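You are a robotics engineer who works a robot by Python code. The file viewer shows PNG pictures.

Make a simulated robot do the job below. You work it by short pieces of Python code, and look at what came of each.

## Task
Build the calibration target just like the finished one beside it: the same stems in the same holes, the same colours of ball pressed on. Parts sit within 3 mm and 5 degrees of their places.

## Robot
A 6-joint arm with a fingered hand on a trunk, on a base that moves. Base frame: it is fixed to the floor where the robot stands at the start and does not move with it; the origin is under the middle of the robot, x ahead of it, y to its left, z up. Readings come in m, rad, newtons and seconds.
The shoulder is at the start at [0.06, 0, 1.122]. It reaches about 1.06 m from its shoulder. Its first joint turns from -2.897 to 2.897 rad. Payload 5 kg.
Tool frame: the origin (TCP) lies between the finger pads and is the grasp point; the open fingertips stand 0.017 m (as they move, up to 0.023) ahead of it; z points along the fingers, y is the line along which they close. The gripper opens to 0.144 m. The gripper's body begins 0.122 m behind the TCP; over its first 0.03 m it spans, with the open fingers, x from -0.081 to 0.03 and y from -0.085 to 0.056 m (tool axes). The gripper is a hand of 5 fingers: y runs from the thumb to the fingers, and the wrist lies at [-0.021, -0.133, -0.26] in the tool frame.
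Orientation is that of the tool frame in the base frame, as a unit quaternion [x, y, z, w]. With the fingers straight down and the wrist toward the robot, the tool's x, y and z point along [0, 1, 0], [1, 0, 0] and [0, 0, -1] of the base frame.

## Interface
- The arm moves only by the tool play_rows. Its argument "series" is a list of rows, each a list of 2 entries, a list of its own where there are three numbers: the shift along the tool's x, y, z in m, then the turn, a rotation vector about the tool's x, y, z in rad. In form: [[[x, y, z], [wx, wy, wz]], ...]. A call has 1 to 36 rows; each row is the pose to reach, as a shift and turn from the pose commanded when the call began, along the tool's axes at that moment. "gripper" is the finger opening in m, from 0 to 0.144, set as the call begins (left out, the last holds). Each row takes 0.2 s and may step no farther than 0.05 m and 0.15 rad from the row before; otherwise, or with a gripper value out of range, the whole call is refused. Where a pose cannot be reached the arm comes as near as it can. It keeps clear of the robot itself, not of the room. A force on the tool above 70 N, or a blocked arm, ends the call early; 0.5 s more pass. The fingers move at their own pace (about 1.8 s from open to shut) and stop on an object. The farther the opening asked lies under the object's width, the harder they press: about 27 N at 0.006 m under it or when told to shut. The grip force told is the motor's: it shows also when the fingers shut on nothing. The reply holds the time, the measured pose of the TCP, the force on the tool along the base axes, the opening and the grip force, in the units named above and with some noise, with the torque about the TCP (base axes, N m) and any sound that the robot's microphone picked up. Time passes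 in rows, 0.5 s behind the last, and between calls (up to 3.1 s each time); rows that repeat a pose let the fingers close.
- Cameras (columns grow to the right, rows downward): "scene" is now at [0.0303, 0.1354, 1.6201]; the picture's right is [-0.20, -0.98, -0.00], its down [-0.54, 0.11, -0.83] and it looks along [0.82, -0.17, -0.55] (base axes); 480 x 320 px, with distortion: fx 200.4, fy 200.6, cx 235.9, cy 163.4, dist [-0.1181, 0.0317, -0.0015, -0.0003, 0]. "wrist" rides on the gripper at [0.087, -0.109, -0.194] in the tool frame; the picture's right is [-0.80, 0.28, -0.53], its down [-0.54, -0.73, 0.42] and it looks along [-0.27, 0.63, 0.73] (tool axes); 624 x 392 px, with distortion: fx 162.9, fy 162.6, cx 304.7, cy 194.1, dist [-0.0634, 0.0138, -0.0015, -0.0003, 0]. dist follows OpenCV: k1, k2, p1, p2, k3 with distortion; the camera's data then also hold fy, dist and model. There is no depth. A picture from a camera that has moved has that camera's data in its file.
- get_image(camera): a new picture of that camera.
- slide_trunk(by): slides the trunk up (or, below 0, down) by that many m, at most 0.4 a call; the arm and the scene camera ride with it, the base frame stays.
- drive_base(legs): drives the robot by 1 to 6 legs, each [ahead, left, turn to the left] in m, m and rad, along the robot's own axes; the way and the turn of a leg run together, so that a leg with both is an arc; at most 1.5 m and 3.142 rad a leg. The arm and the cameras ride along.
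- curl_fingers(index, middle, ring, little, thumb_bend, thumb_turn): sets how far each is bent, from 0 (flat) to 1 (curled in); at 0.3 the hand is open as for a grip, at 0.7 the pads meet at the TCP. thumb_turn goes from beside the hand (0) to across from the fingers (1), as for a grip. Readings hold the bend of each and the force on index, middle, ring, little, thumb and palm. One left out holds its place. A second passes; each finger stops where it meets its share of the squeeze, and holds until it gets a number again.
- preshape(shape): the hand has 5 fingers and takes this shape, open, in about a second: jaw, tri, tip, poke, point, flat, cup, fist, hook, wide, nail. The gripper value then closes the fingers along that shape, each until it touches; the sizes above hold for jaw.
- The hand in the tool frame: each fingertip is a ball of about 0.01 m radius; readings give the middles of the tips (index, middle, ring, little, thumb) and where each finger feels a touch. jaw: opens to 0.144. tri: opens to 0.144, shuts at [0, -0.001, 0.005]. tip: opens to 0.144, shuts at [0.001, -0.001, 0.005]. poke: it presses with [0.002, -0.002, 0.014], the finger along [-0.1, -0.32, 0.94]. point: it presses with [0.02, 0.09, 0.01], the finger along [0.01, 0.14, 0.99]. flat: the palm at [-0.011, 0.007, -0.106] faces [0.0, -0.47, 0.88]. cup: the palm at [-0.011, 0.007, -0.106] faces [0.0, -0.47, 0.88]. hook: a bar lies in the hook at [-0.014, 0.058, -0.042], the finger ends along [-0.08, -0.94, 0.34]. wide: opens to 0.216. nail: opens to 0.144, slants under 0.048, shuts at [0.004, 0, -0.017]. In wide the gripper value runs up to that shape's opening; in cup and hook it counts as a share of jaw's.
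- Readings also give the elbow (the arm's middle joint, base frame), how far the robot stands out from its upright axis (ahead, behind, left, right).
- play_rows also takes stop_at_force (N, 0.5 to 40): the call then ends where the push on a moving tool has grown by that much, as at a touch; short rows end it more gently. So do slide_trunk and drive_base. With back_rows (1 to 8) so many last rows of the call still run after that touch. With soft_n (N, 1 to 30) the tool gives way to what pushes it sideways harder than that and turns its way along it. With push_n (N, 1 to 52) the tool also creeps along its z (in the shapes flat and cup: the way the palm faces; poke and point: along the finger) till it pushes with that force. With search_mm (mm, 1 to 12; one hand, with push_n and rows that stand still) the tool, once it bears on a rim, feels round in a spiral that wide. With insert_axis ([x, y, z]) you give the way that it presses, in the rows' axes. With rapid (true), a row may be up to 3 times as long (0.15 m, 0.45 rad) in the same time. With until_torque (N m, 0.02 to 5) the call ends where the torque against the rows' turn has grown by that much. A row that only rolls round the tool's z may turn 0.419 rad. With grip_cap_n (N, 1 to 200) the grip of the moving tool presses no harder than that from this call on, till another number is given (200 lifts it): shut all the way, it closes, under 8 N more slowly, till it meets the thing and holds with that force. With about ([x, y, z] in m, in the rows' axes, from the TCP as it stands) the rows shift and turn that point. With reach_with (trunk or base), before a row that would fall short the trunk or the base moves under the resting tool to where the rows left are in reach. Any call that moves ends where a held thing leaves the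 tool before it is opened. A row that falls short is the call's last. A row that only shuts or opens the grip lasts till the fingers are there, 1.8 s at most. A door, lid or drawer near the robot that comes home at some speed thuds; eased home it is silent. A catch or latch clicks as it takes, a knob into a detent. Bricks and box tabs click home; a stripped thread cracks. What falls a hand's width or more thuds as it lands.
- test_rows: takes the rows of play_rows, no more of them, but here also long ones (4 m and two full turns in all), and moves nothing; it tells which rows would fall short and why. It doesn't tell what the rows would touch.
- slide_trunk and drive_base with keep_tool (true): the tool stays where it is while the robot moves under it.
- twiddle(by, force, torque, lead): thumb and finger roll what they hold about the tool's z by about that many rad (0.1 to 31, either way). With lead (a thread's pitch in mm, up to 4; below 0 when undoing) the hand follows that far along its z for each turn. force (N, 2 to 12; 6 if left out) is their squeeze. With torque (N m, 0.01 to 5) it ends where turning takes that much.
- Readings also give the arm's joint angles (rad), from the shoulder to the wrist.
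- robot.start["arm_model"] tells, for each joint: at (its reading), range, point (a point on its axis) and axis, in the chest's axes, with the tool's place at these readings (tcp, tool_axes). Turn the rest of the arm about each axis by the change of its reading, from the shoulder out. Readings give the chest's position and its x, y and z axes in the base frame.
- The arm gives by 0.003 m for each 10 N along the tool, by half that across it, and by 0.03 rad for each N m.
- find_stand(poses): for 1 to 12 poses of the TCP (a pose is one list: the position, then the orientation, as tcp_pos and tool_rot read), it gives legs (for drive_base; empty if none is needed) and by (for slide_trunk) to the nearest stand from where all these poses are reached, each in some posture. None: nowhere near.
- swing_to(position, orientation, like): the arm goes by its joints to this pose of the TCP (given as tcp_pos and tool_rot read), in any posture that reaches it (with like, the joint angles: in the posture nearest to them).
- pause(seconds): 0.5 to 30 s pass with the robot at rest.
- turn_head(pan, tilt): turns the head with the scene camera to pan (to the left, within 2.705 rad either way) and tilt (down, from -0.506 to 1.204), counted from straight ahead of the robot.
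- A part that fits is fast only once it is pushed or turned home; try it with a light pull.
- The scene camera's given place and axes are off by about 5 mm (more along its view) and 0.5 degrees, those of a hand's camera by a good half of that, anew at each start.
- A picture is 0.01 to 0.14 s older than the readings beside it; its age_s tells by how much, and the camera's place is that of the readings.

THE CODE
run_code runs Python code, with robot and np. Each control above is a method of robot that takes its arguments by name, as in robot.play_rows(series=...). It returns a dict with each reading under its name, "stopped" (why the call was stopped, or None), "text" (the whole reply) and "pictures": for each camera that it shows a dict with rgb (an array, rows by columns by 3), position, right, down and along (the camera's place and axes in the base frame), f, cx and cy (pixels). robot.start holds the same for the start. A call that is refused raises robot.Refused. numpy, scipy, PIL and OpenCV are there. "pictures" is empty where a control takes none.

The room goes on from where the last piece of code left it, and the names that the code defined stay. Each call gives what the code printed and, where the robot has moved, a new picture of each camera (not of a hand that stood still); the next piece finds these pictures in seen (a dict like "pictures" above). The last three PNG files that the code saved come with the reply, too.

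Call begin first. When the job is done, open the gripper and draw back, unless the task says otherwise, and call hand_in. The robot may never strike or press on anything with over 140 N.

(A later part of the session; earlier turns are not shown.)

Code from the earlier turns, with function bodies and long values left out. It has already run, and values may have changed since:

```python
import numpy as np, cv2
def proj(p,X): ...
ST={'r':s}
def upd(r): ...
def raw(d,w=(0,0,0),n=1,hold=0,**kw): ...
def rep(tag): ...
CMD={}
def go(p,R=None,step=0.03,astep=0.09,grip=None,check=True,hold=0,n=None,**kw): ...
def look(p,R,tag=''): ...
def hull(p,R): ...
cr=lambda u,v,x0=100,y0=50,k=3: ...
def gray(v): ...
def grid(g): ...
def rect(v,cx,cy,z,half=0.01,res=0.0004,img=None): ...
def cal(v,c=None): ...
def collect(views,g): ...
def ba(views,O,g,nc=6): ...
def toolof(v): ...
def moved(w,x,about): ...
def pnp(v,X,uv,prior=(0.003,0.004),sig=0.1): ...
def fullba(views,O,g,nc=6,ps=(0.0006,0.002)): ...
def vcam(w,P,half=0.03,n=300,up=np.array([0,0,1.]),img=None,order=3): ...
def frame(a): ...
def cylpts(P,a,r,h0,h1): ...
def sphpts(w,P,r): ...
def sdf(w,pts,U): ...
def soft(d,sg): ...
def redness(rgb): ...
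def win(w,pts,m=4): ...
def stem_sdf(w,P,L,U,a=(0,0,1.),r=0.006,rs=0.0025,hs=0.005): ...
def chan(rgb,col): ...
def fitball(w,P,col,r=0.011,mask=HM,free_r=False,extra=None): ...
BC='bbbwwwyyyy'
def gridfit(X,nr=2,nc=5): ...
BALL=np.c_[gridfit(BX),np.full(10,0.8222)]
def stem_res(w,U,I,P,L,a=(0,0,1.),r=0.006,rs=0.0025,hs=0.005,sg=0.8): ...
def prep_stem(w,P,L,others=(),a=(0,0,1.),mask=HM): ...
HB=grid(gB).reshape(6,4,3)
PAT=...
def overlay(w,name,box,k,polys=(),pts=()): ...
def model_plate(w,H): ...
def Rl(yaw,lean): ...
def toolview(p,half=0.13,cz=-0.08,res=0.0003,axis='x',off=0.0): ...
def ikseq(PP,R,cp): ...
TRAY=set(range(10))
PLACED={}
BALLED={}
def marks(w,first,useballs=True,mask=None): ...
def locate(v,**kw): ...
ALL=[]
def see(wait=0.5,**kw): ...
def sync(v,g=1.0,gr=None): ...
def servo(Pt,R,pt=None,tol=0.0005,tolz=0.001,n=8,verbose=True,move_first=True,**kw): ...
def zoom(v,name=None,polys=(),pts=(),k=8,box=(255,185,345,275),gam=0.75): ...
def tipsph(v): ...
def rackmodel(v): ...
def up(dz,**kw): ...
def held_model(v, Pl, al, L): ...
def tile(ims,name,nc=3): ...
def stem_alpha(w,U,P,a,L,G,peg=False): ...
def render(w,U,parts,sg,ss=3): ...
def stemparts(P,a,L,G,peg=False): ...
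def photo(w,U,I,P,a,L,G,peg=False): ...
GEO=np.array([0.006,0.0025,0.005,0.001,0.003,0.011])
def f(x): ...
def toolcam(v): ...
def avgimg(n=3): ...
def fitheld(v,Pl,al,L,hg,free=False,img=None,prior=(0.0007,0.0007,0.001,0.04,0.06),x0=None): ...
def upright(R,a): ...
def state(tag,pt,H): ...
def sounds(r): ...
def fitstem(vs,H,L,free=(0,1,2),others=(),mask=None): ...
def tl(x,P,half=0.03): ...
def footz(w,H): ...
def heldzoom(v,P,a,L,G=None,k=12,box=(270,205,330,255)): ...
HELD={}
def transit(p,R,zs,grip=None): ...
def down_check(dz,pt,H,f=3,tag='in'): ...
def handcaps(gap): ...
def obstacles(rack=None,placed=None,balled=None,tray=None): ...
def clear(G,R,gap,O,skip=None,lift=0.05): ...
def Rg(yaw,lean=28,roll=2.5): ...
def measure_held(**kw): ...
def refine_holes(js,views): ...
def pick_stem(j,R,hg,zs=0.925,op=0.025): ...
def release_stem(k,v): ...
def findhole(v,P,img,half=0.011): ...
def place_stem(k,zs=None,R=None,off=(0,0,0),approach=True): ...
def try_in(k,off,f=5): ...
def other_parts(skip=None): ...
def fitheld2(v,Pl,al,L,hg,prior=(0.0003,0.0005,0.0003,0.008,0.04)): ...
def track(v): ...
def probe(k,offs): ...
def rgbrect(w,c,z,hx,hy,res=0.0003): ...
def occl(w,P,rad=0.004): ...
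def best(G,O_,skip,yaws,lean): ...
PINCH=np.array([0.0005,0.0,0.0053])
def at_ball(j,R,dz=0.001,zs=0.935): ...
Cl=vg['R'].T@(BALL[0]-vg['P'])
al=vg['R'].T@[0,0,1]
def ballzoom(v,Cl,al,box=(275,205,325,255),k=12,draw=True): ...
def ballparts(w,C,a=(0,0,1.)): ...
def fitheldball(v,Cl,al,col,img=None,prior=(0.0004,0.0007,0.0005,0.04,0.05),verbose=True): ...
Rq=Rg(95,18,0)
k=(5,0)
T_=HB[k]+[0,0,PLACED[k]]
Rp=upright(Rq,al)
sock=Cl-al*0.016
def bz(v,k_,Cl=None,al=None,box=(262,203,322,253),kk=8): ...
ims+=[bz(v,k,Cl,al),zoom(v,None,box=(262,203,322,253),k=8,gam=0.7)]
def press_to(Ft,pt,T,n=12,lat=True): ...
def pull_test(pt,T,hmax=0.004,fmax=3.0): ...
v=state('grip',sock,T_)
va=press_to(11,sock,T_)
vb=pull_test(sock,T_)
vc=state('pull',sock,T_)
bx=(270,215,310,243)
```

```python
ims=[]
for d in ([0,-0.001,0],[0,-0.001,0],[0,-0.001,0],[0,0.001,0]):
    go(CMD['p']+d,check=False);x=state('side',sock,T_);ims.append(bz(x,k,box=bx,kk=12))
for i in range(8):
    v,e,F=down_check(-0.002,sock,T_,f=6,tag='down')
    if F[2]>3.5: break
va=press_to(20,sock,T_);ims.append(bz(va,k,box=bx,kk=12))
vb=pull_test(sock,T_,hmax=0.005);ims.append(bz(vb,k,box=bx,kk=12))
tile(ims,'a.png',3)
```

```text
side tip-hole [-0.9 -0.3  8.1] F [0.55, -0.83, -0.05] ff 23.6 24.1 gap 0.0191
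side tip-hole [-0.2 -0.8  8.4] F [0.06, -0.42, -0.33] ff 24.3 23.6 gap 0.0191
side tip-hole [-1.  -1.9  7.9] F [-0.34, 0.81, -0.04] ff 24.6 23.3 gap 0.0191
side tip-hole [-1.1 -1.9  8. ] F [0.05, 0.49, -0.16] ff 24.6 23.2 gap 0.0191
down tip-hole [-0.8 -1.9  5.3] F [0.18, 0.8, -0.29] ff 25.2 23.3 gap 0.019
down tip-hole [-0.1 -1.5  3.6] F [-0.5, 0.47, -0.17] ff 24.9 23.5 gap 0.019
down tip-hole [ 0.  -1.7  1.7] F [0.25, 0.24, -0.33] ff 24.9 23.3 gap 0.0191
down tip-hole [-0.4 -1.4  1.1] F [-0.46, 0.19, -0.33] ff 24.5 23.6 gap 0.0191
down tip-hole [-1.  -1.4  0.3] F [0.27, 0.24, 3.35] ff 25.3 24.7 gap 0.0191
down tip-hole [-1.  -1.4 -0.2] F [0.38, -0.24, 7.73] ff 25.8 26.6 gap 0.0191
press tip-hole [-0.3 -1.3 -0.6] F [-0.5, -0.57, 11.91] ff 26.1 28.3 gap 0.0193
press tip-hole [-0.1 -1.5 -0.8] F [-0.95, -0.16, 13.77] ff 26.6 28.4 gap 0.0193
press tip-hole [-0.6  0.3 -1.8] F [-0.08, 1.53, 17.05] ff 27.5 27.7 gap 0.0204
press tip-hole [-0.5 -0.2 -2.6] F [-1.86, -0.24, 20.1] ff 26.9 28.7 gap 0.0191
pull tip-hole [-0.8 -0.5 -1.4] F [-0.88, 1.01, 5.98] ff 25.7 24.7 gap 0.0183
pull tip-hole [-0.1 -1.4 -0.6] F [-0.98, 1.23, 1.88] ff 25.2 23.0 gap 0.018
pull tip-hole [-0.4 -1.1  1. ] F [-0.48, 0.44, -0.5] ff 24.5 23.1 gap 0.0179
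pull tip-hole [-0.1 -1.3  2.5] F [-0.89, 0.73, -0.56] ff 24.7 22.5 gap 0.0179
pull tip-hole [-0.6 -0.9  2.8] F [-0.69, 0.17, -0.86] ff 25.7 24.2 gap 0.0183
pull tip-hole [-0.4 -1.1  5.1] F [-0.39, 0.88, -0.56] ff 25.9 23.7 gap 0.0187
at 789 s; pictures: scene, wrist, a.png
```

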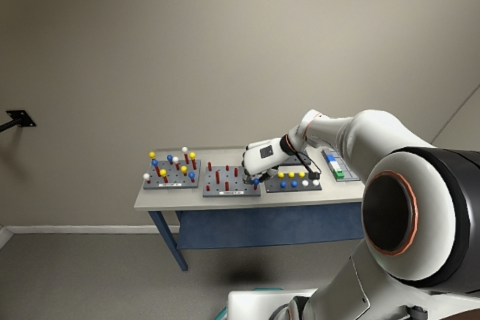

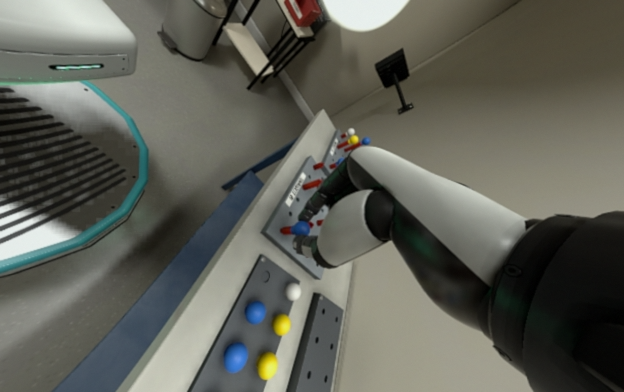

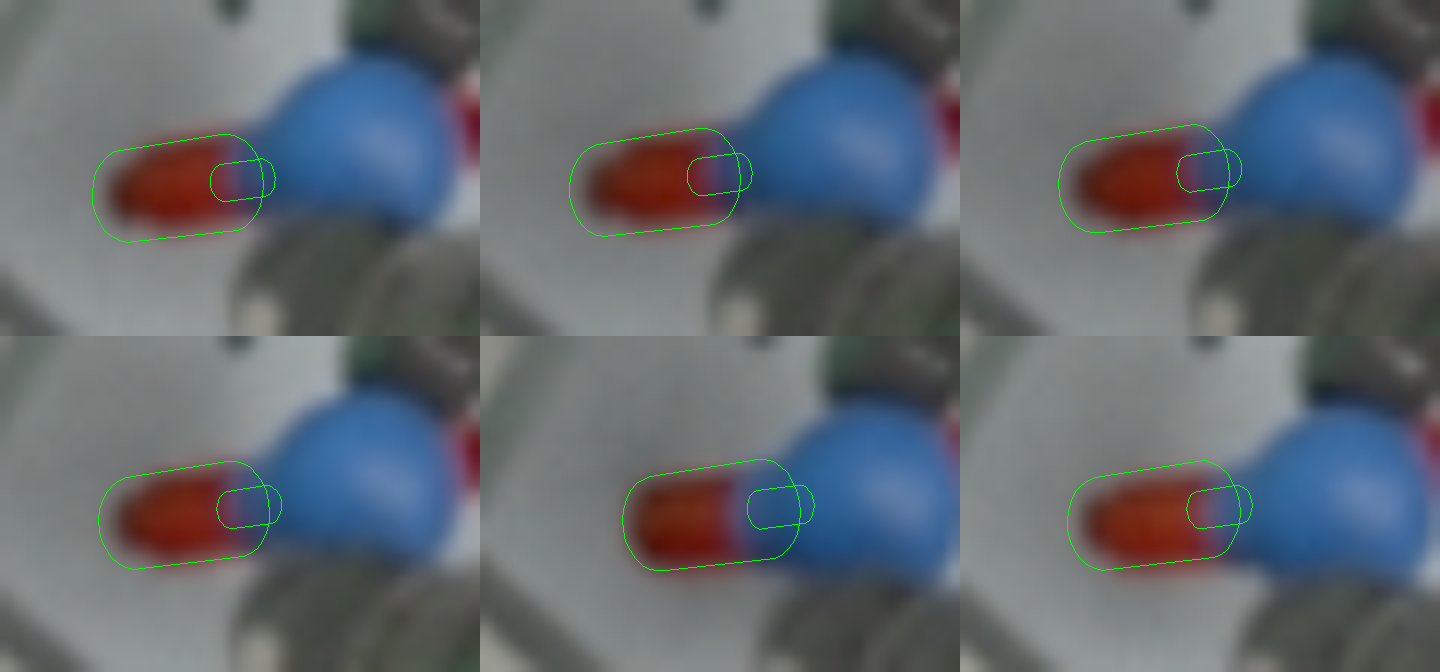

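```python
def set_down_release(k,sock):
    T=HB[k]+[0,0,PLACED[k]]
    for i in range(10):
        v,e,F=down_check(-0.002,sock,T,f=6,tag='down')
        if F[2]>2.5: break
    assert e[2]<0.002,e
    up(0.0003*F[2],step=0.002)
    r=raw([0,0,0],hold=3,gripper=0.034);BALLED[k]=PAT[k][1];print(' open',r['finger_gap'],r['finger forces'])
    va=see();up(0.035,step=0.01);vb=see()
    return va,vb
def bz2(v,k_,box=(255,200,325,256),kk=8):
    return zoom(v,None,[cylpts(HB[k_],(0,0,1),0.006,0,PLACED[k_])]+ballparts(v['w'],HB[k_]+[0,0,PLACED[k_]+0.016]),box=box,k=kk,gam=0.7)
va,vb=set_down_release(k,sock)
tile([bz2(va,k),bz2(vb,k)],'a.png',2);print(footz(vb['w'],HB[k]))
```

```text
down tip-hole [ 0.1 -0.6  3.5] F [-0.51, 0.89, -0.4] ff 25.7 23.8 gap 0.0187
down tip-hole [-0.3 -0.6  1.4] F [-0.81, 0.43, -0.06] ff 25.7 24.3 gap 0.0187
down tip-hole [-0.3 -1.1 -0.6] F [-0.62, 1.38, 0.45] ff 26.2 23.5 gap 0.0187
down tip-hole [-0.8 -0.7 -1.2] F [-0.8, 0.28, 2.8] ff 26.2 25.1 gap 0.0188
 open 0.0375 [0.0, 0.0, 0.0, 0.0, 0.0, 0.1]
0.3
at 798 s; pictures: scene, wrist, a.png
```

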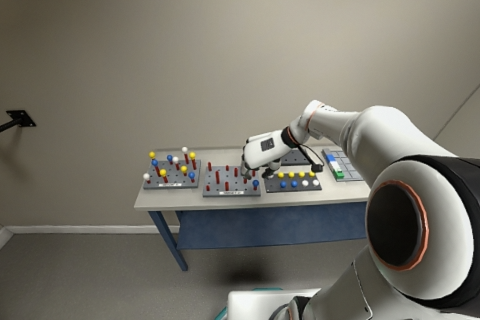

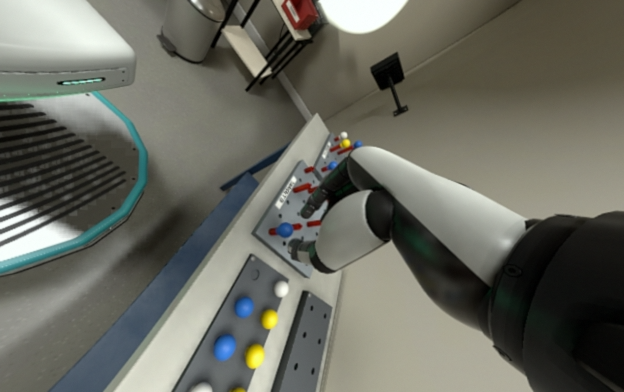

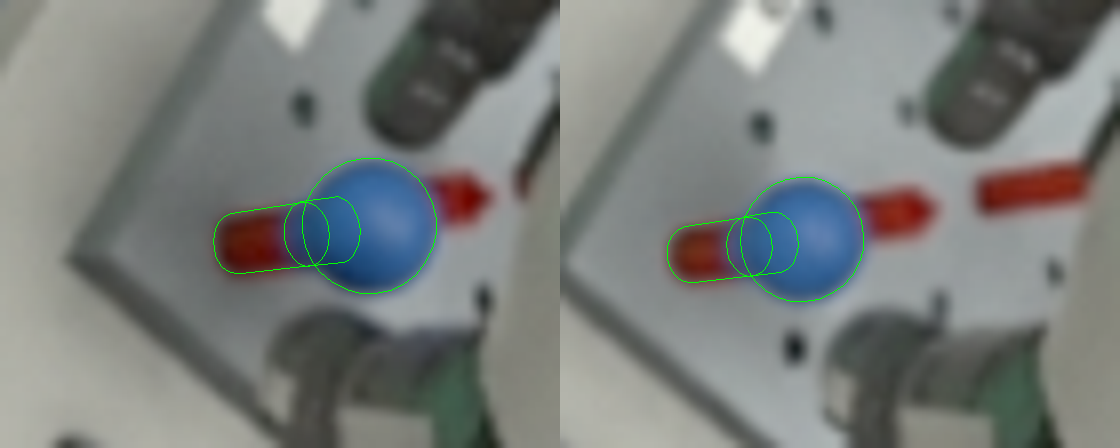

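```python
def pick_ball(j,R):
    print('clearance',clear(BALL[j],R,0.036,obstacles(),('T',j)))
    v=at_ball(j,R,zs=0.95);e=v['P']+v['R']@PINCH-BALL[j]-[0,0,0.001]
    assert np.linalg.norm(e)<0.0015 and max(ST['r']['finger forces'])<0.6,e
    r=raw([0,0,0],hold=5,gripper=0.0,grip_cap_n=5)
    r=raw([0,0,0],hold=4,gripper=0.0,grip_cap_n=18);print(' grip',r['finger_gap'],r['finger forces'],r.get('touch'),r['mean force']);vg=see()
    assert 0.017<r['finger_gap']<0.026
    Cl=vg['R'].T@(BALL[j]-vg['P']);al=vg['R'].T@[0,0,1]
    r=up(0.04,step=0.005,stop_at_force=8);assert not r['stopped'];TRAY.discard(j);v3=see();v3['rgb']=avgimg(3).astype(np.uint8)
    HELD.clear();HELD.update(Cl=Cl,al=al,col=BC[j],j=j)
    print(' held',ST['r']['finger_gap'],ST['r']['finger forces'])
    bx_=(272,205,322,251)
    tile([ballzoom(v,Cl,al,k=11,box=bx_),ballzoom(v3,Cl,al,k=11,box=bx_),ballzoom(v3,Cl,al,k=11,box=bx_,draw=False)],'a.png',3)
def seat_ball(k,Rq,off=(0,0),approach=True):
    h=HELD;Cl,al=h['Cl'],h['al'];assert h['col']==PAT[k][1]
    Rp=upright(Rq,al);sock=Cl-al*0.016;T=HB[k]+[0,0,PLACED[k]];h.update(Rp=Rp,sock=sock,k=k)
    if approach:
        print('clearance',clear(T+[0,0,0.016],Rp,0.036,obstacles(),('B',k)))
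        transit(T-Rp@sock,Rp,0.95)
        v=servo(T+[0,0,0.017],Rp,pt=sock,tol=0.001,tolz=0.002,step=0.015,stop_at_force=4)
    v=servo(T+np.r_[off,0.008],Rp,pt=sock,tol=0.0005,tolz=0.0008,n=12,stop_at_force=3);v0_=v
    for i in range(9):
        v,e,F=down_check(-0.0015,sock,T,f=5,tag='ball')
        if F[2]>2.0: break
    h['pics']=[bz(v0_,k,Cl,al,box=(255,200,325,256),kk=8),bz(v,k,Cl,al,box=(255,200,325,256),kk=8)]
    if e[2]>0.002:
        print('  on the spigot top, not in');tile(h['pics'],'b.png',2);up(0.006,step=0.003);v=see();sync(v,0.7,0.2);return False
    return True
def press_and_test(Ft=13):
    h=HELD;k=h['k'];sock=h['sock'];T=HB[k]+[0,0,PLACED[k]]
    r=raw([0,0,0],hold=3,gripper=0.0,grip_cap_n=200);v=see()
    va=press_to(Ft,sock,T);upd(robot.pause(seconds=1.0))
    vb=pull_test(sock,T,hmax=0.006);vb['rgb']=avgimg(3).astype(np.uint8)
    u=proj(vb['w'],HB[k])[0].round().astype(int);bx_=(u[0]-10,u[1]-17,u[0]+40,u[1]+13)
    tile([bz(x,k,box=bx_,kk=12) for x in (va,vb)]+[zoom(x,None,box=bx_,k=12,gam=0.7) for x in (va,vb)],'b.png',2)
    print(' foot pressed',footz(va['w'],HB[k]),'pulled',footz(vb['w'],HB[k]))
pick_ball(1,Rg(42,18,0))
```

```text
clearance [(('T', 5), 10.2, 'index0'), (('T', 2), 11.1, 'thumb0')]
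 servo 0 [-1.1  1.   2.2] [2. 3. 5.] n 16 e 0.95 sd [0.27 0.16 0.34] corr [-0.4  0.8 -0.4]
 servo 1 [-0.1  0.8 -0.4] [1. 2. 5.] n 16 e 0.79 sd [0.21 0.13 0.27] corr [ 0.1  0.5 -0. ]
 servo 0 [ 0.8 -0.9 -1.2] [ 1.  2. -5.] n 13 e 0.55 sd [0.19 0.15 0.25] corr [-0.7  0.4  0.3]
 servo 1 [-0.3 -0.5 -0.1] [ 1.  3. -4.] n 14 e 1.25 sd [0.21 0.15 0.25] corr [-1.1  0.6  0.3]
 servo 0 [-1.3  1.   0.4] [-0.  1.  3.] n 14 e 0.92 sd [0.12 0.13 0.16] corr [-0.4  1.2  1.2]
 servo 1 [-0.2  0.3  0.5] [ 1. -2. -2.] n 13 e 0.91 sd [0.24 0.17 0.29] corr [-0.4 -0.2  2.2]
 at ball [-0.2  0.3  1.5] [0.25, 0.17, -0.21] [0.1, 0.0, 0.1, 0.0, 0.0, 0.0] 0.0371
 grip 0.02 [15.7, 0.0, 0.1, 0.0, 15.2, 0.0] [[0.0006, 0.0109, 0.0048], None, None, None, [-0.0003, -0.0133, 0.0062]] [-0.08, -0.05, 0.39]
 held 0.0205 [15.6, 0.1, 0.0, 0.1, 15.0, 0.1]
at 821 s; pictures: scene, wrist, a.png
```

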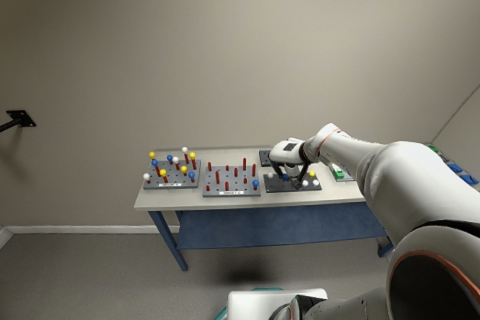

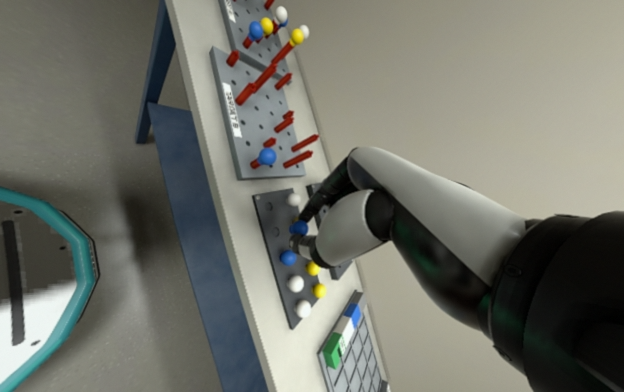

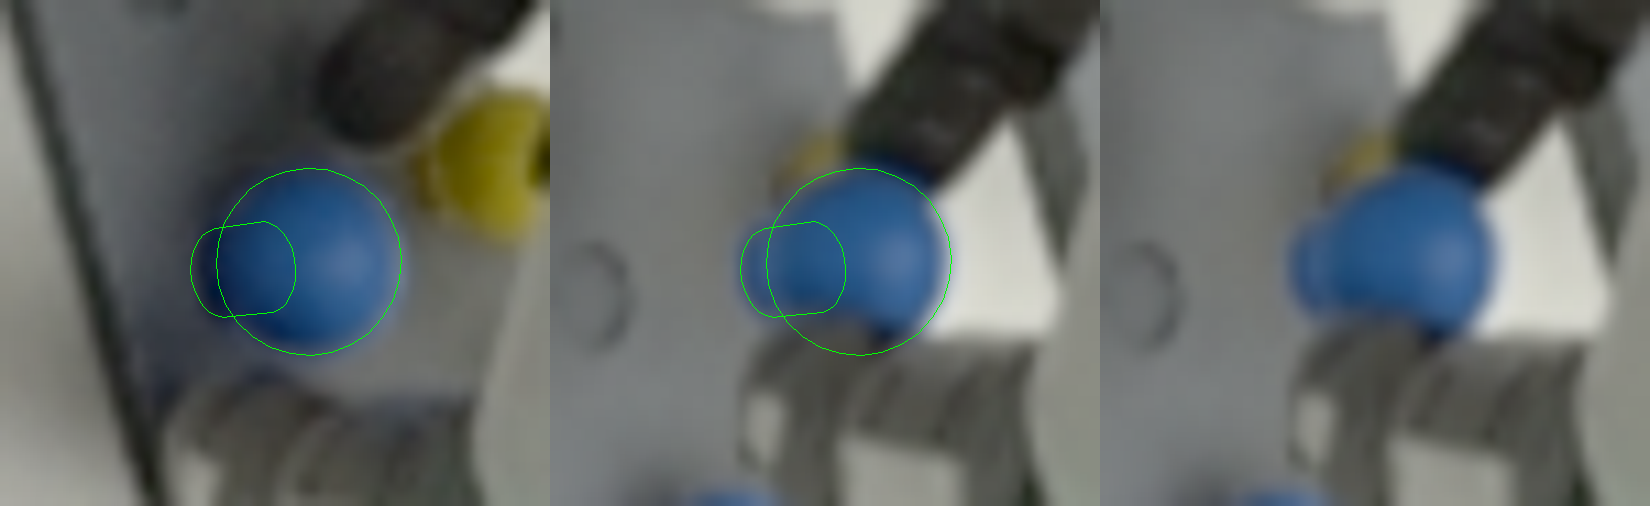

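```python
ok=seat_ball((2,3),Rg(85,18,0));print(ok)
if ok: press_and_test()
```

```text
clearance [(('B', (4, 3)), 12.8, 'thumb0'), (('B', (3, 2)), 13.3, 'thumb0')]
 servo 0 [ 2.4 -1.6 -0.1] [-5. -6. -5.] n 17 e 0.98 sd [0.07 0.05 0.09] corr [-0.7  1.2  0.7]
 servo 1 [-0.3  0.1 -0.1] [4. 2. 4.] n 17 e 0.91 sd [0.07 0.05 0.09] corr [-0.2  0.3 -0.2]
 servo 0 [-0.5  0.9  0.5] [4. 1. 3.] n 16 e 1.12 sd [0.06 0.05 0.1 ] corr [-0.3  0.5 -0.4]
 servo 7 [ 0.1  0.3 -0.2] [2. 1. 3.] n 16 e 1.2 sd [0.06 0.06 0.1 ] corr [0.  0.3 1. ]
ball tip-hole [-0.   0.2  6.3] F [-0.24, 0.06, 0.13] ff 15.8 15.3 gap 0.0208
ball tip-hole [-0.3 -0.3  4.6] F [0.27, 0.29, -0.24] ff 15.9 15.4 gap 0.0208
ball tip-hole [-0.5 -0.9  3.1] F [-0.01, 0.01, -0.39] ff 15.9 15.3 gap 0.0208
ball tip-hole [-0.5 -1.   1.7] F [-0.06, 0.16, -0.16] ff 15.8 15.5 gap 0.0208
ball tip-hole [-0.6 -0.3  0.6] F [0.1, 0.1, -0.48] ff 16.0 15.3 gap 0.0208
['heard: snap']
ball tip-hole [-1.5 -1.  -0.1] F [0.44, -1.09, 2.94] ff 16.8 17.1 gap 0.0208
True
press tip-hole [-0.7 -1.2 -0.3] F [0.43, -0.44, 5.23] ff 24.1 24.3 gap 0.0198
press tip-hole [-0.8 -1.3 -0.6] F [0.48, -0.65, 9.53] ff 24.5 26.2 gap 0.0197
press tip-hole [-0.2 -1.3 -0.9] F [-0.97, -0.87, 10.81] ff 24.7 27.1 gap 0.0197
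press tip-hole [-0.4 -0.8 -1. ] F [-0.73, -2.43, 13.08] ff 24.5 28.5 gap 0.0197
pull tip-hole [ 0.1 -1.1  0.1] F [0.21, -0.9, 2.56] ff 22.9 24.4 gap 0.0197
pull tip-hole [-0.1 -0.8  0.2] F [0.21, -1.16, 2.76] ff 22.5 24.3 gap 0.0197
pull tip-hole [-0.5 -0.7  1.4] F [0.43, -1.41, -0.24] ff 22.1 23.6 gap 0.0192
pull tip-hole [-0.5 -1.2  2.5] F [0.21, -0.9, -0.19] ff 22.7 23.5 gap 0.0192
pull tip-hole [-0.4 -2.   4.6] F [-0.67, -0.57, 0.22] ff 23.2 24.1 gap 0.0178
pull tip-hole [ 0.1 -2.4  6.5] F [-0.35, -0.86, -0.11] ff 23.1 24.0 gap 0.0181
 foot pressed 0.0 pulled 2.0
at 861 s; pictures: scene, wrist, b.png
```

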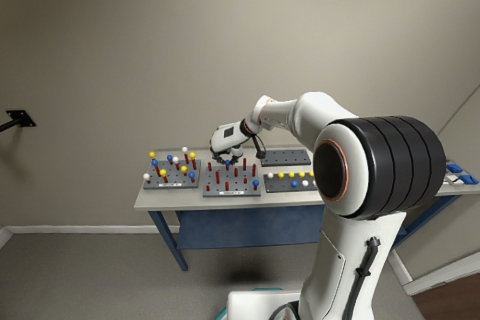

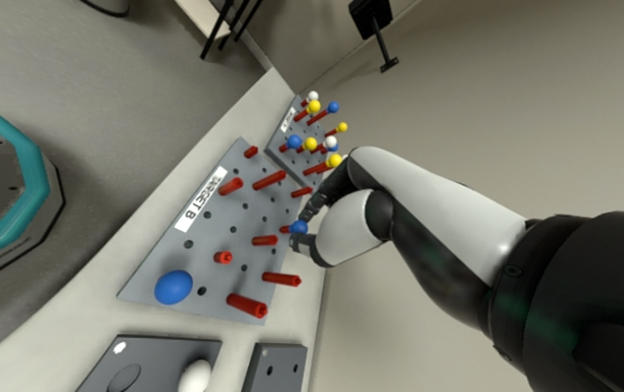

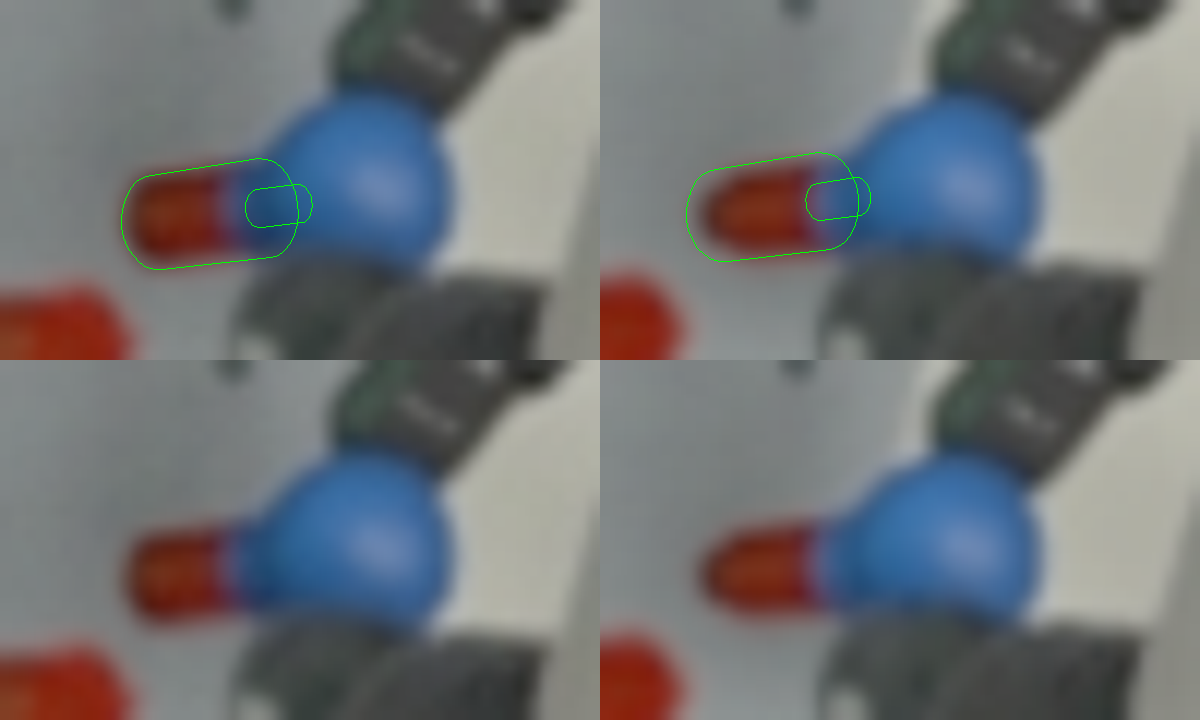

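```python
HEARD=[]
def upd(r):
    ST['r']=r
    for l in r.get('text','').split('\n'):
        if 'heard' in l: HEARD.append((r.get('t'),l));print('  >>',r.get('t'),l)
    return r
def finish_ball():
    h=HELD;k=h['k'];sock=h['sock'];T=HB[k]+[0,0,PLACED[k]]
    for i in range(10):
        v,e,F=down_check(-0.002,sock,T,f=6,tag='down')
        if F[2]>2.5: break
    assert e[2]<0.002,e
    up(0.0003*F[2],step=0.002)
    r=raw([0,0,0],hold=3,gripper=0.032);BALLED[k]=PAT[k][1];print(' open',r['finger_gap'],r['finger forces'])
    va=see();r=up(0.035,step=0.01,stop_at_force=4);vb=see()
    tile([bz2(va,k),bz2(vb,k)],'c.png',2);print(' foot',footz(vb['w'],HB[k]))
finish_ball()
pick_ball(6,Rg(33,18,0))
```

```text
down tip-hole [-1.1 -1.5  3.7] F [0.39, -1.17, 0.36] ff 22.5 24.4 gap 0.0181
down tip-hole [-1.2 -1.2  2.6] F [-0.05, -1.35, 0.08] ff 22.6 24.5 gap 0.0177
down tip-hole [-0.6 -0.8  0.8] F [-0.01, -1.83, 1.53] ff 22.6 25.4 gap 0.0177
down tip-hole [-0.9 -0.5  0.6] F [0.14, -1.85, 2.57] ff 23.0 26.0 gap 0.0177
 open 0.0332 [0.0, 0.0, 0.0, 0.0, 0.0, 0.1]
 foot 0.4
clearance [(('T', 2), 12.2, 'thumb0'), (('T', 5), 13.8, 'index0')]
 servo 0 [-2.2  0.5 -0. ] [-1.  2.  3.] n 17 e 0.83 sd [0.11 0.08 0.18] corr [-0.2  1.  -0.6]
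 servo 1 [ 0.1  0.1 -0.4] [-1.  2.  3.] n 18 e 0.7 sd [0.11 0.08 0.16] corr [0.3 0.1 0.7]
 servo 0 [ 0.7  0.1 -0.4] [0. 2. 3.] n 12 e 0.47 sd [0.15 0.09 0.24] corr [ 0.7  0.1 -0.5]
 servo 0 [ 0.4  1.  -0.6] [-0.  2.  3.] n 11 e 0.66 sd [0.14 0.09 0.25] corr [-0.1  1.1  0.4]
 servo 3 [ 0.2 -0.1  0.2] [ 0. -6. -6.] n 12 e 0.71 sd [0.12 0.09 0.21] corr [-0.2  0.5 -0.4]
 at ball [ 0.2 -0.1  1.2] [0.01, 0.13, 0.1] [0.1, 0.0, 0.0, 0.0, 0.0, 0.0] 0.0344
 grip 0.0189 [16.1, 0.0, 0.1, 0.0, 16.1, 0.0] [[0.0006, 0.0096, 0.0049], None, None, None, [0.0012, -0.015, 0.0059]] [0.05, -0.03, 0.03]
 held 0.0189 [16.4, 0.0, 0.1, 0.0, 15.8, 0.0]
at 894 s; pictures: scene, wrist, c.png, a.png
```

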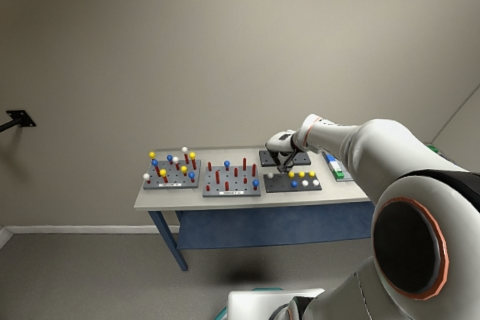

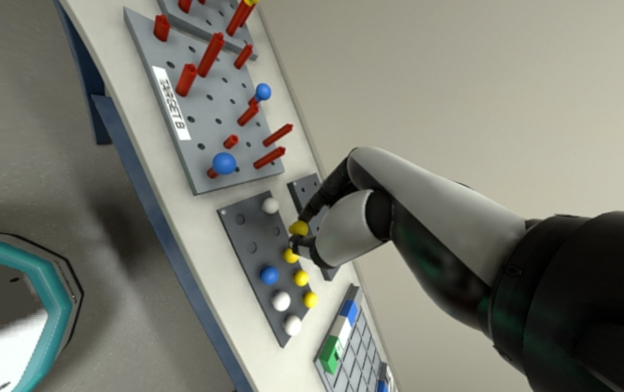

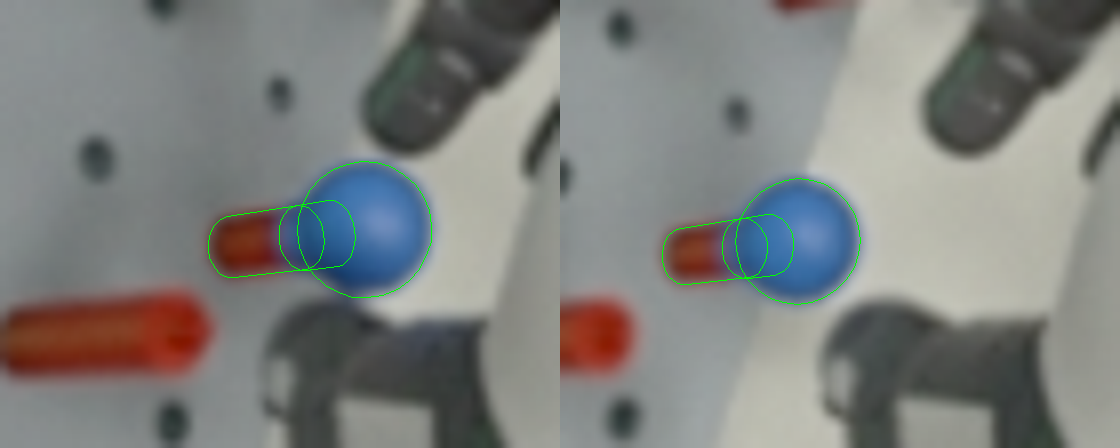

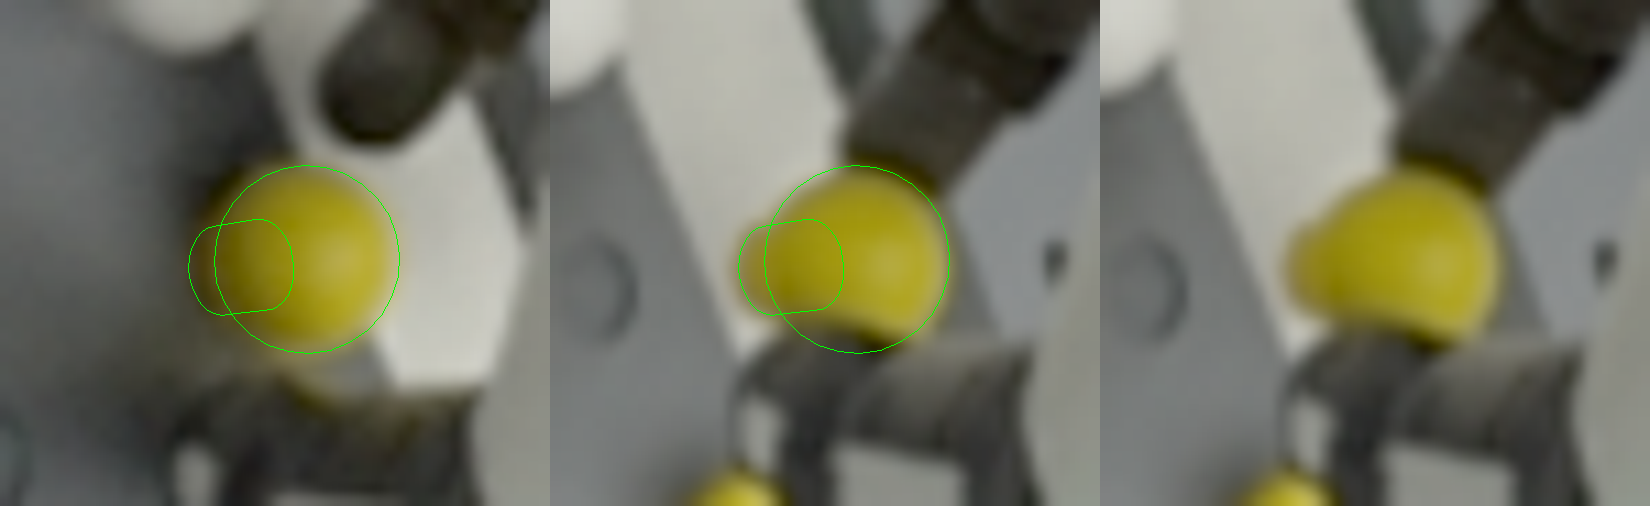

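```python
ok=seat_ball((4,1),Rg(97,18,0));print(ok)
if ok: press_and_test(10)
```

```text
clearance [(('B', (5, 0)), 15.5, 'thumb0'), (('B', (5, 2)), 16.6, 'thumb0')]
 servo 0 [ 2.1 -0.2  1.3] [3. 4. 1.] n 8 e 0.92 sd [0.17 0.24 0.3 ] corr [ 0.3 -0.   1. ]
 servo 1 [ 0.3 -0.1 -0.5] [2. 3. 1.] n 8 e 0.69 sd [0.17 0.24 0.29] corr [-0.9  0.6 -0.1]
 servo 0 [1.  0.6 0.7] [ 2. -4.  1.] n 8 e 0.72 sd [0.18 0.22 0.28] corr [-0.3 -0.2  0.4]
 servo 7 [ 0.1  0.3 -0.2] [-3.  2. -5.] n 9 e 0.77 sd [0.14 0.13 0.17] corr [0.1 0.7 1.7]
ball tip-hole [-0.4  0.2  6.3] F [-0.15, -0.26, -0.28] ff 17.8 17.0 gap 0.0188
ball tip-hole [-0.   0.2  4.7] F [0.12, 0.3, -0.22] ff 17.7 17.0 gap 0.0188
ball tip-hole [-0.3 -0.5  3. ] F [0.36, 0.05, -0.23] ff 17.7 17.0 gap 0.0188
ball tip-hole [ 0.4 -0.1  1.3] F [-0.22, -0.08, -0.39] ff 17.7 17.0 gap 0.0188
ball tip-hole [-0.1  0.2  1.1] F [0.44, -0.65, 0.88] ff 17.1 17.0 gap 0.0185
  >> 919.5 heard: snap
['heard: snap']
ball tip-hole [-0.1 -0.7  0.5] F [0.45, -0.16, 3.56] ff 17.4 18.2 gap 0.0185
True
press tip-hole [-0.1 -0.8 -0.1] F [0.79, -1.1, 7.98] ff 26.3 28.4 gap 0.0172
press tip-hole [ 0.3 -1.1 -0.1] F [-0.12, -0.55, 10.07] ff 27.0 28.9 gap 0.0172
pull tip-hole [ 1.1 -0.8  2. ] F [1.64, 2.15, 3.9] ff 27.1 28.1 gap 0.0173
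pull tip-hole [0.2 1.5 2.6] F [0.27, 1.81, -0.03] ff 26.4 21.8 gap 0.0153
pull tip-hole [ 0.8 -1.2  5.9] F [0.86, -2.24, 3.75] ff 21.3 24.3 gap 0.0156
pull tip-hole [-0.7 -0.4  9.2] F [-2.54, -0.09, 4.72] ff 21.2 25.2 gap 0.011
 foot pressed 2.7 pulled 2.2
at 933 s; pictures: scene, wrist, b.png
```

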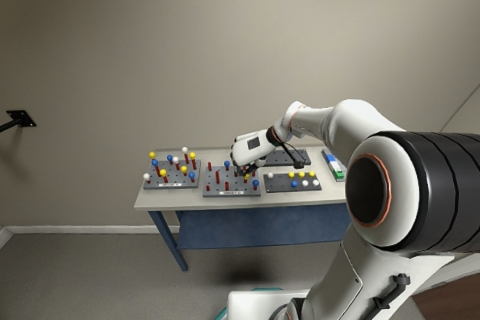

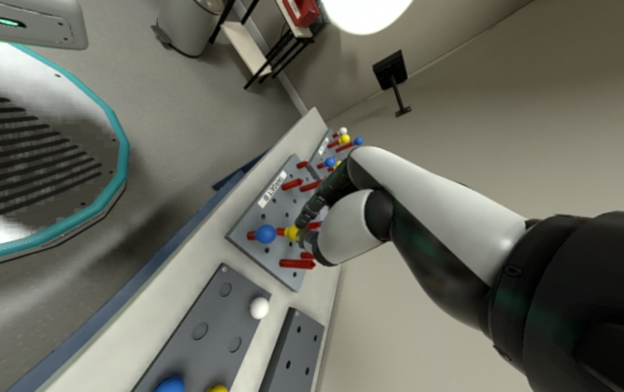

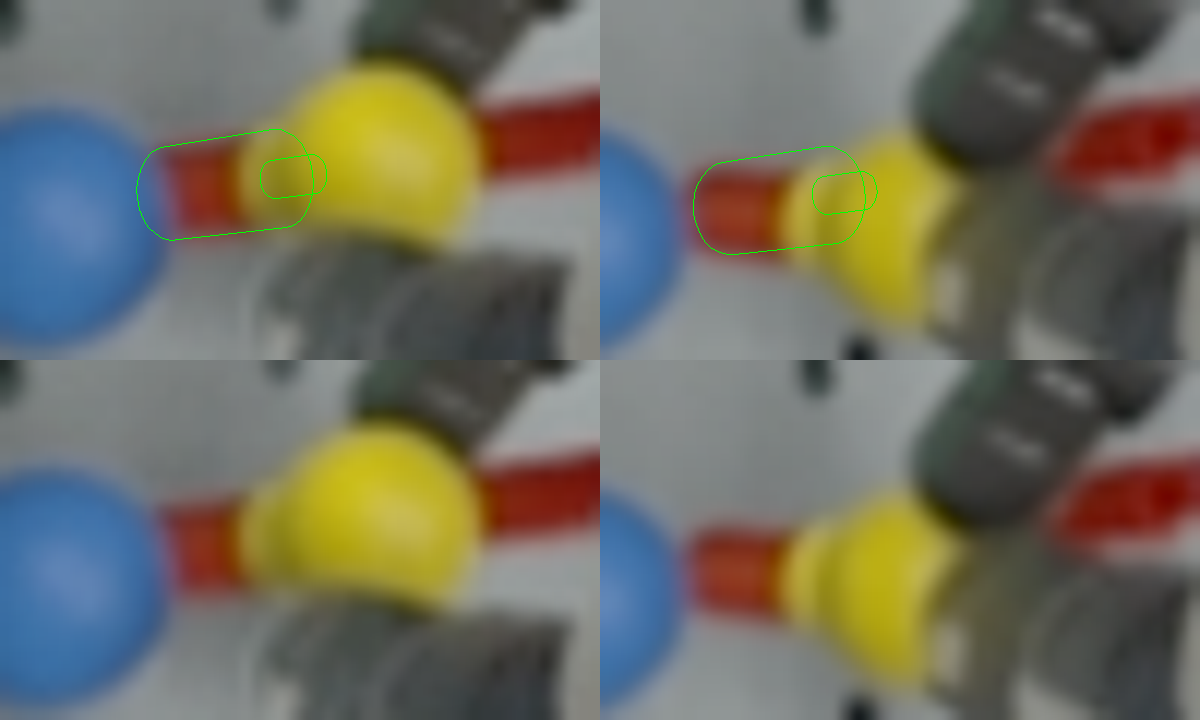

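```python
k=(4,1)
r=raw([0,0,0],hold=4,gripper=0.032);BALLED[k]='y';print(r['finger_gap'],r['finger forces'],r['mean force'])
va=see();r=up(0.035,step=0.01,stop_at_force=4);vb=see()
tile([bz2(va,k),bz2(vb,k)],'c.png',2)
```

```text
0.0302 [0.0, 0.0, 0.0, 0.0, 0.0, 0.0] [-0.1, -0.23, 0.56]
at 938 s; pictures: scene, wrist, c.png
```

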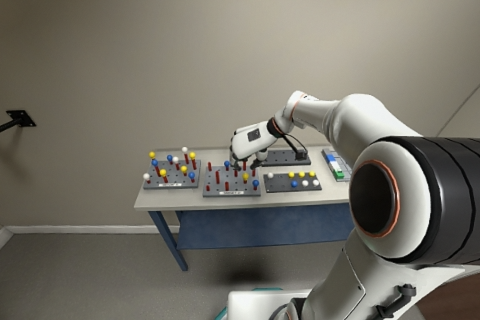

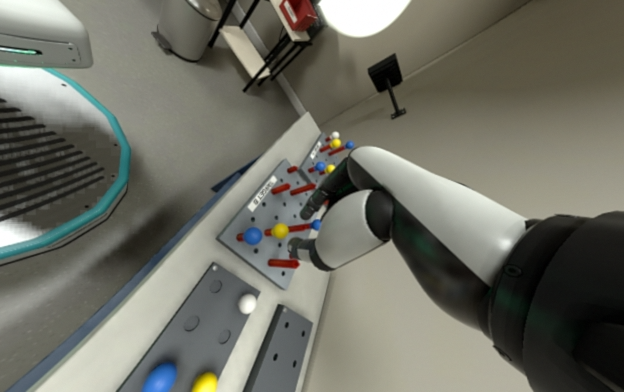

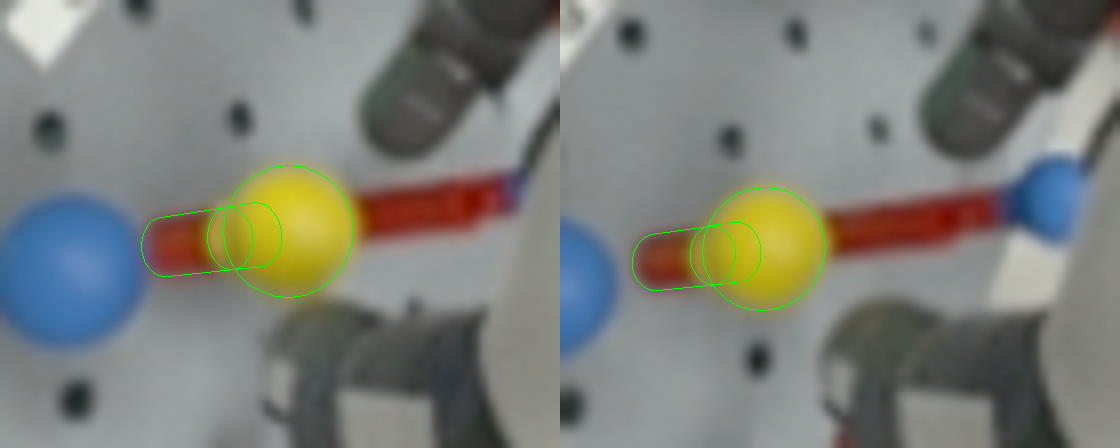

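```python
def stem_rise(vs,k_):
    """fit how far the stem's body is above the plate"""
    H_=HB[k_];L=PLACED[k_];out=[]
    for v in vs:
        w=v['w'];pts=cylpts(H_,(0,0,1),0.007,0,min(L,0.02)-0.004);U=win(w,pts,4);U=U[sdf(w,pts,U)<3]
        U=U[sdf(w,cylpts(H_,(0,0,1),0.009,L-0.003,L+0.03),U)>1.5] if L<0.03 else U[sdf(w,cylpts(H_,(0,0,1),0.009,0.026,L),U)>0]
        for q_,l in PLACED.items():
            if q_==k_: continue
            U=U[sdf(w,cylpts(HB[q_],(0,0,1),0.006,0,l+0.005),U)>2]
            if q_ in BALLED: U=U[sdf(w,sphpts(w,HB[q_]+[0,0,l+0.016],0.0125),U)>2]
        if len(U)<25: out.append(None);continue
        I=w['rgb'][U[:,1],U[:,0],1].astype(float);cs=[]
        zs=np.arange(0,0.0101,0.001)
        for z in zs:
            b=1e9
            for dy in (-0.001,-0.0005,0,0.0005,0.001):
                P=H_+[0,dy,0];m=render(w,U,[cylpts(P,(0,0,1),0.006,z,0.05),cylpts(P,(0,0,1),0.0038,0,0.012)],0.85);A_=np.c_[m,1-m]
                b=min(b,np.sqrt(((A_@np.linalg.lstsq(A_,I,rcond=None)[0]-I)**2).mean()))
            cs.append(b)
        out.append((round(zs[np.argmin(cs)]*1000),round(min(cs),1),round(cs[0],1)))
    return out
def light_pull(k,sock):
    T=HB[k]+[0,0,PLACED[k]];va=ALL[-1]
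    for i in range(8):
        F=np.array(ST['r']['mean force']);up(0.002+max(F[2],0)*0.0003,step=0.002,stop_at_force=20);vb=state('pull',sock,T);e=vb['P']+vb['R']@sock-T
        if e[2]>0.0055 or ST['r']['finger_gap']<0.0165: break
    vb['rgb']=avgimg(3).astype(np.uint8);vb['w']['rgb']=vb['rgb']
    u=proj(vb['w'],HB[k])[0].round().astype(int);bx_=(u[0]-10,u[1]-18,u[0]+50,u[1]+12)
    tile([bz(x,k,box=bx_,kk=12) for x in (va,vb)]+[zoom(x,None,box=bx_,k=12,gam=0.7) for x in (va,vb)],'b.png',2)
    print(' stem rise (mm, rms, rms if not risen) before/after',stem_rise([va,vb],k))
R=Rg(88,18,0);C=HB[k]+[0,0,0.036];print(clear(C,R,0.034,obstacles(),('B',k)))
v=servo(C+[0,0,0.035],R,tol=0.001,tolz=0.003,stop_at_force=4)
v=servo(C+[0,0,-0.0005],R,tol=0.0007,tolz=0.0007,stop_at_force=3,step=0.008)
raw([0,0,0],hold=5,gripper=0.0,grip_cap_n=5);r=raw([0,0,0],hold=3,gripper=0.0,grip_cap_n=9);print(r['finger_gap'],r['finger forces'],r['touch']);vg=see()
sock=vg['R'].T@(HB[k]+[0,0,0.02]-vg['P']);HELD.update(k=k,sock=sock)
light_pull(k,sock)
```

```text
[(('B', (5, 0)), 10.2, 'thumb0'), (('B', (3, 2)), 19.5, 'index0')]
 servo 0 [-0.3 -0.1  0.3] [-1. -3. -4.] n 16 e 0.82 sd [0.12 0.15 0.16] corr [-0.1  0.7  0.4]
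 servo 0 [-0.4 -0.9 -0.1] [ 0. -4. -3.] n 10 e 0.58 sd [0.1  0.11 0.14] corr [ 0.3  0.3 -0.2]
 servo 1 [-0.2  0.1 -0.5] [ 0. -4. -4.] n 10 e 0.73 sd [0.1  0.13 0.14] corr [-0.4  0.1 -0. ]
0.0172 [10.0, 0.0, 0.0, 0.1, 9.9, 0.0] [[-0.0006, 0.0119, 0.0048], None, None, None, [0.0002, -0.0121, 0.0042]]
pull tip-hole [0.4 1.1 2.4] F [-0.48, -0.41, 0.09] ff 9.9 10.0 gap 0.0176
pull tip-hole [-0.4  0.6  4.8] F [-0.07, 0.07, 0.09] ff 9.9 9.9 gap 0.0176
pull tip-hole [-0.8  1.1  6.2] F [0.23, 0.0, -0.46] ff 9.8 9.9 gap 0.0176
 stem rise (mm, rms, rms if not risen) before/after [(0, np.float64(7.3), np.float64(7.3)), (5, np.float64(6.2), np.float64(8.6))]
at 950 s; pictures: scene, wrist, b.png
```

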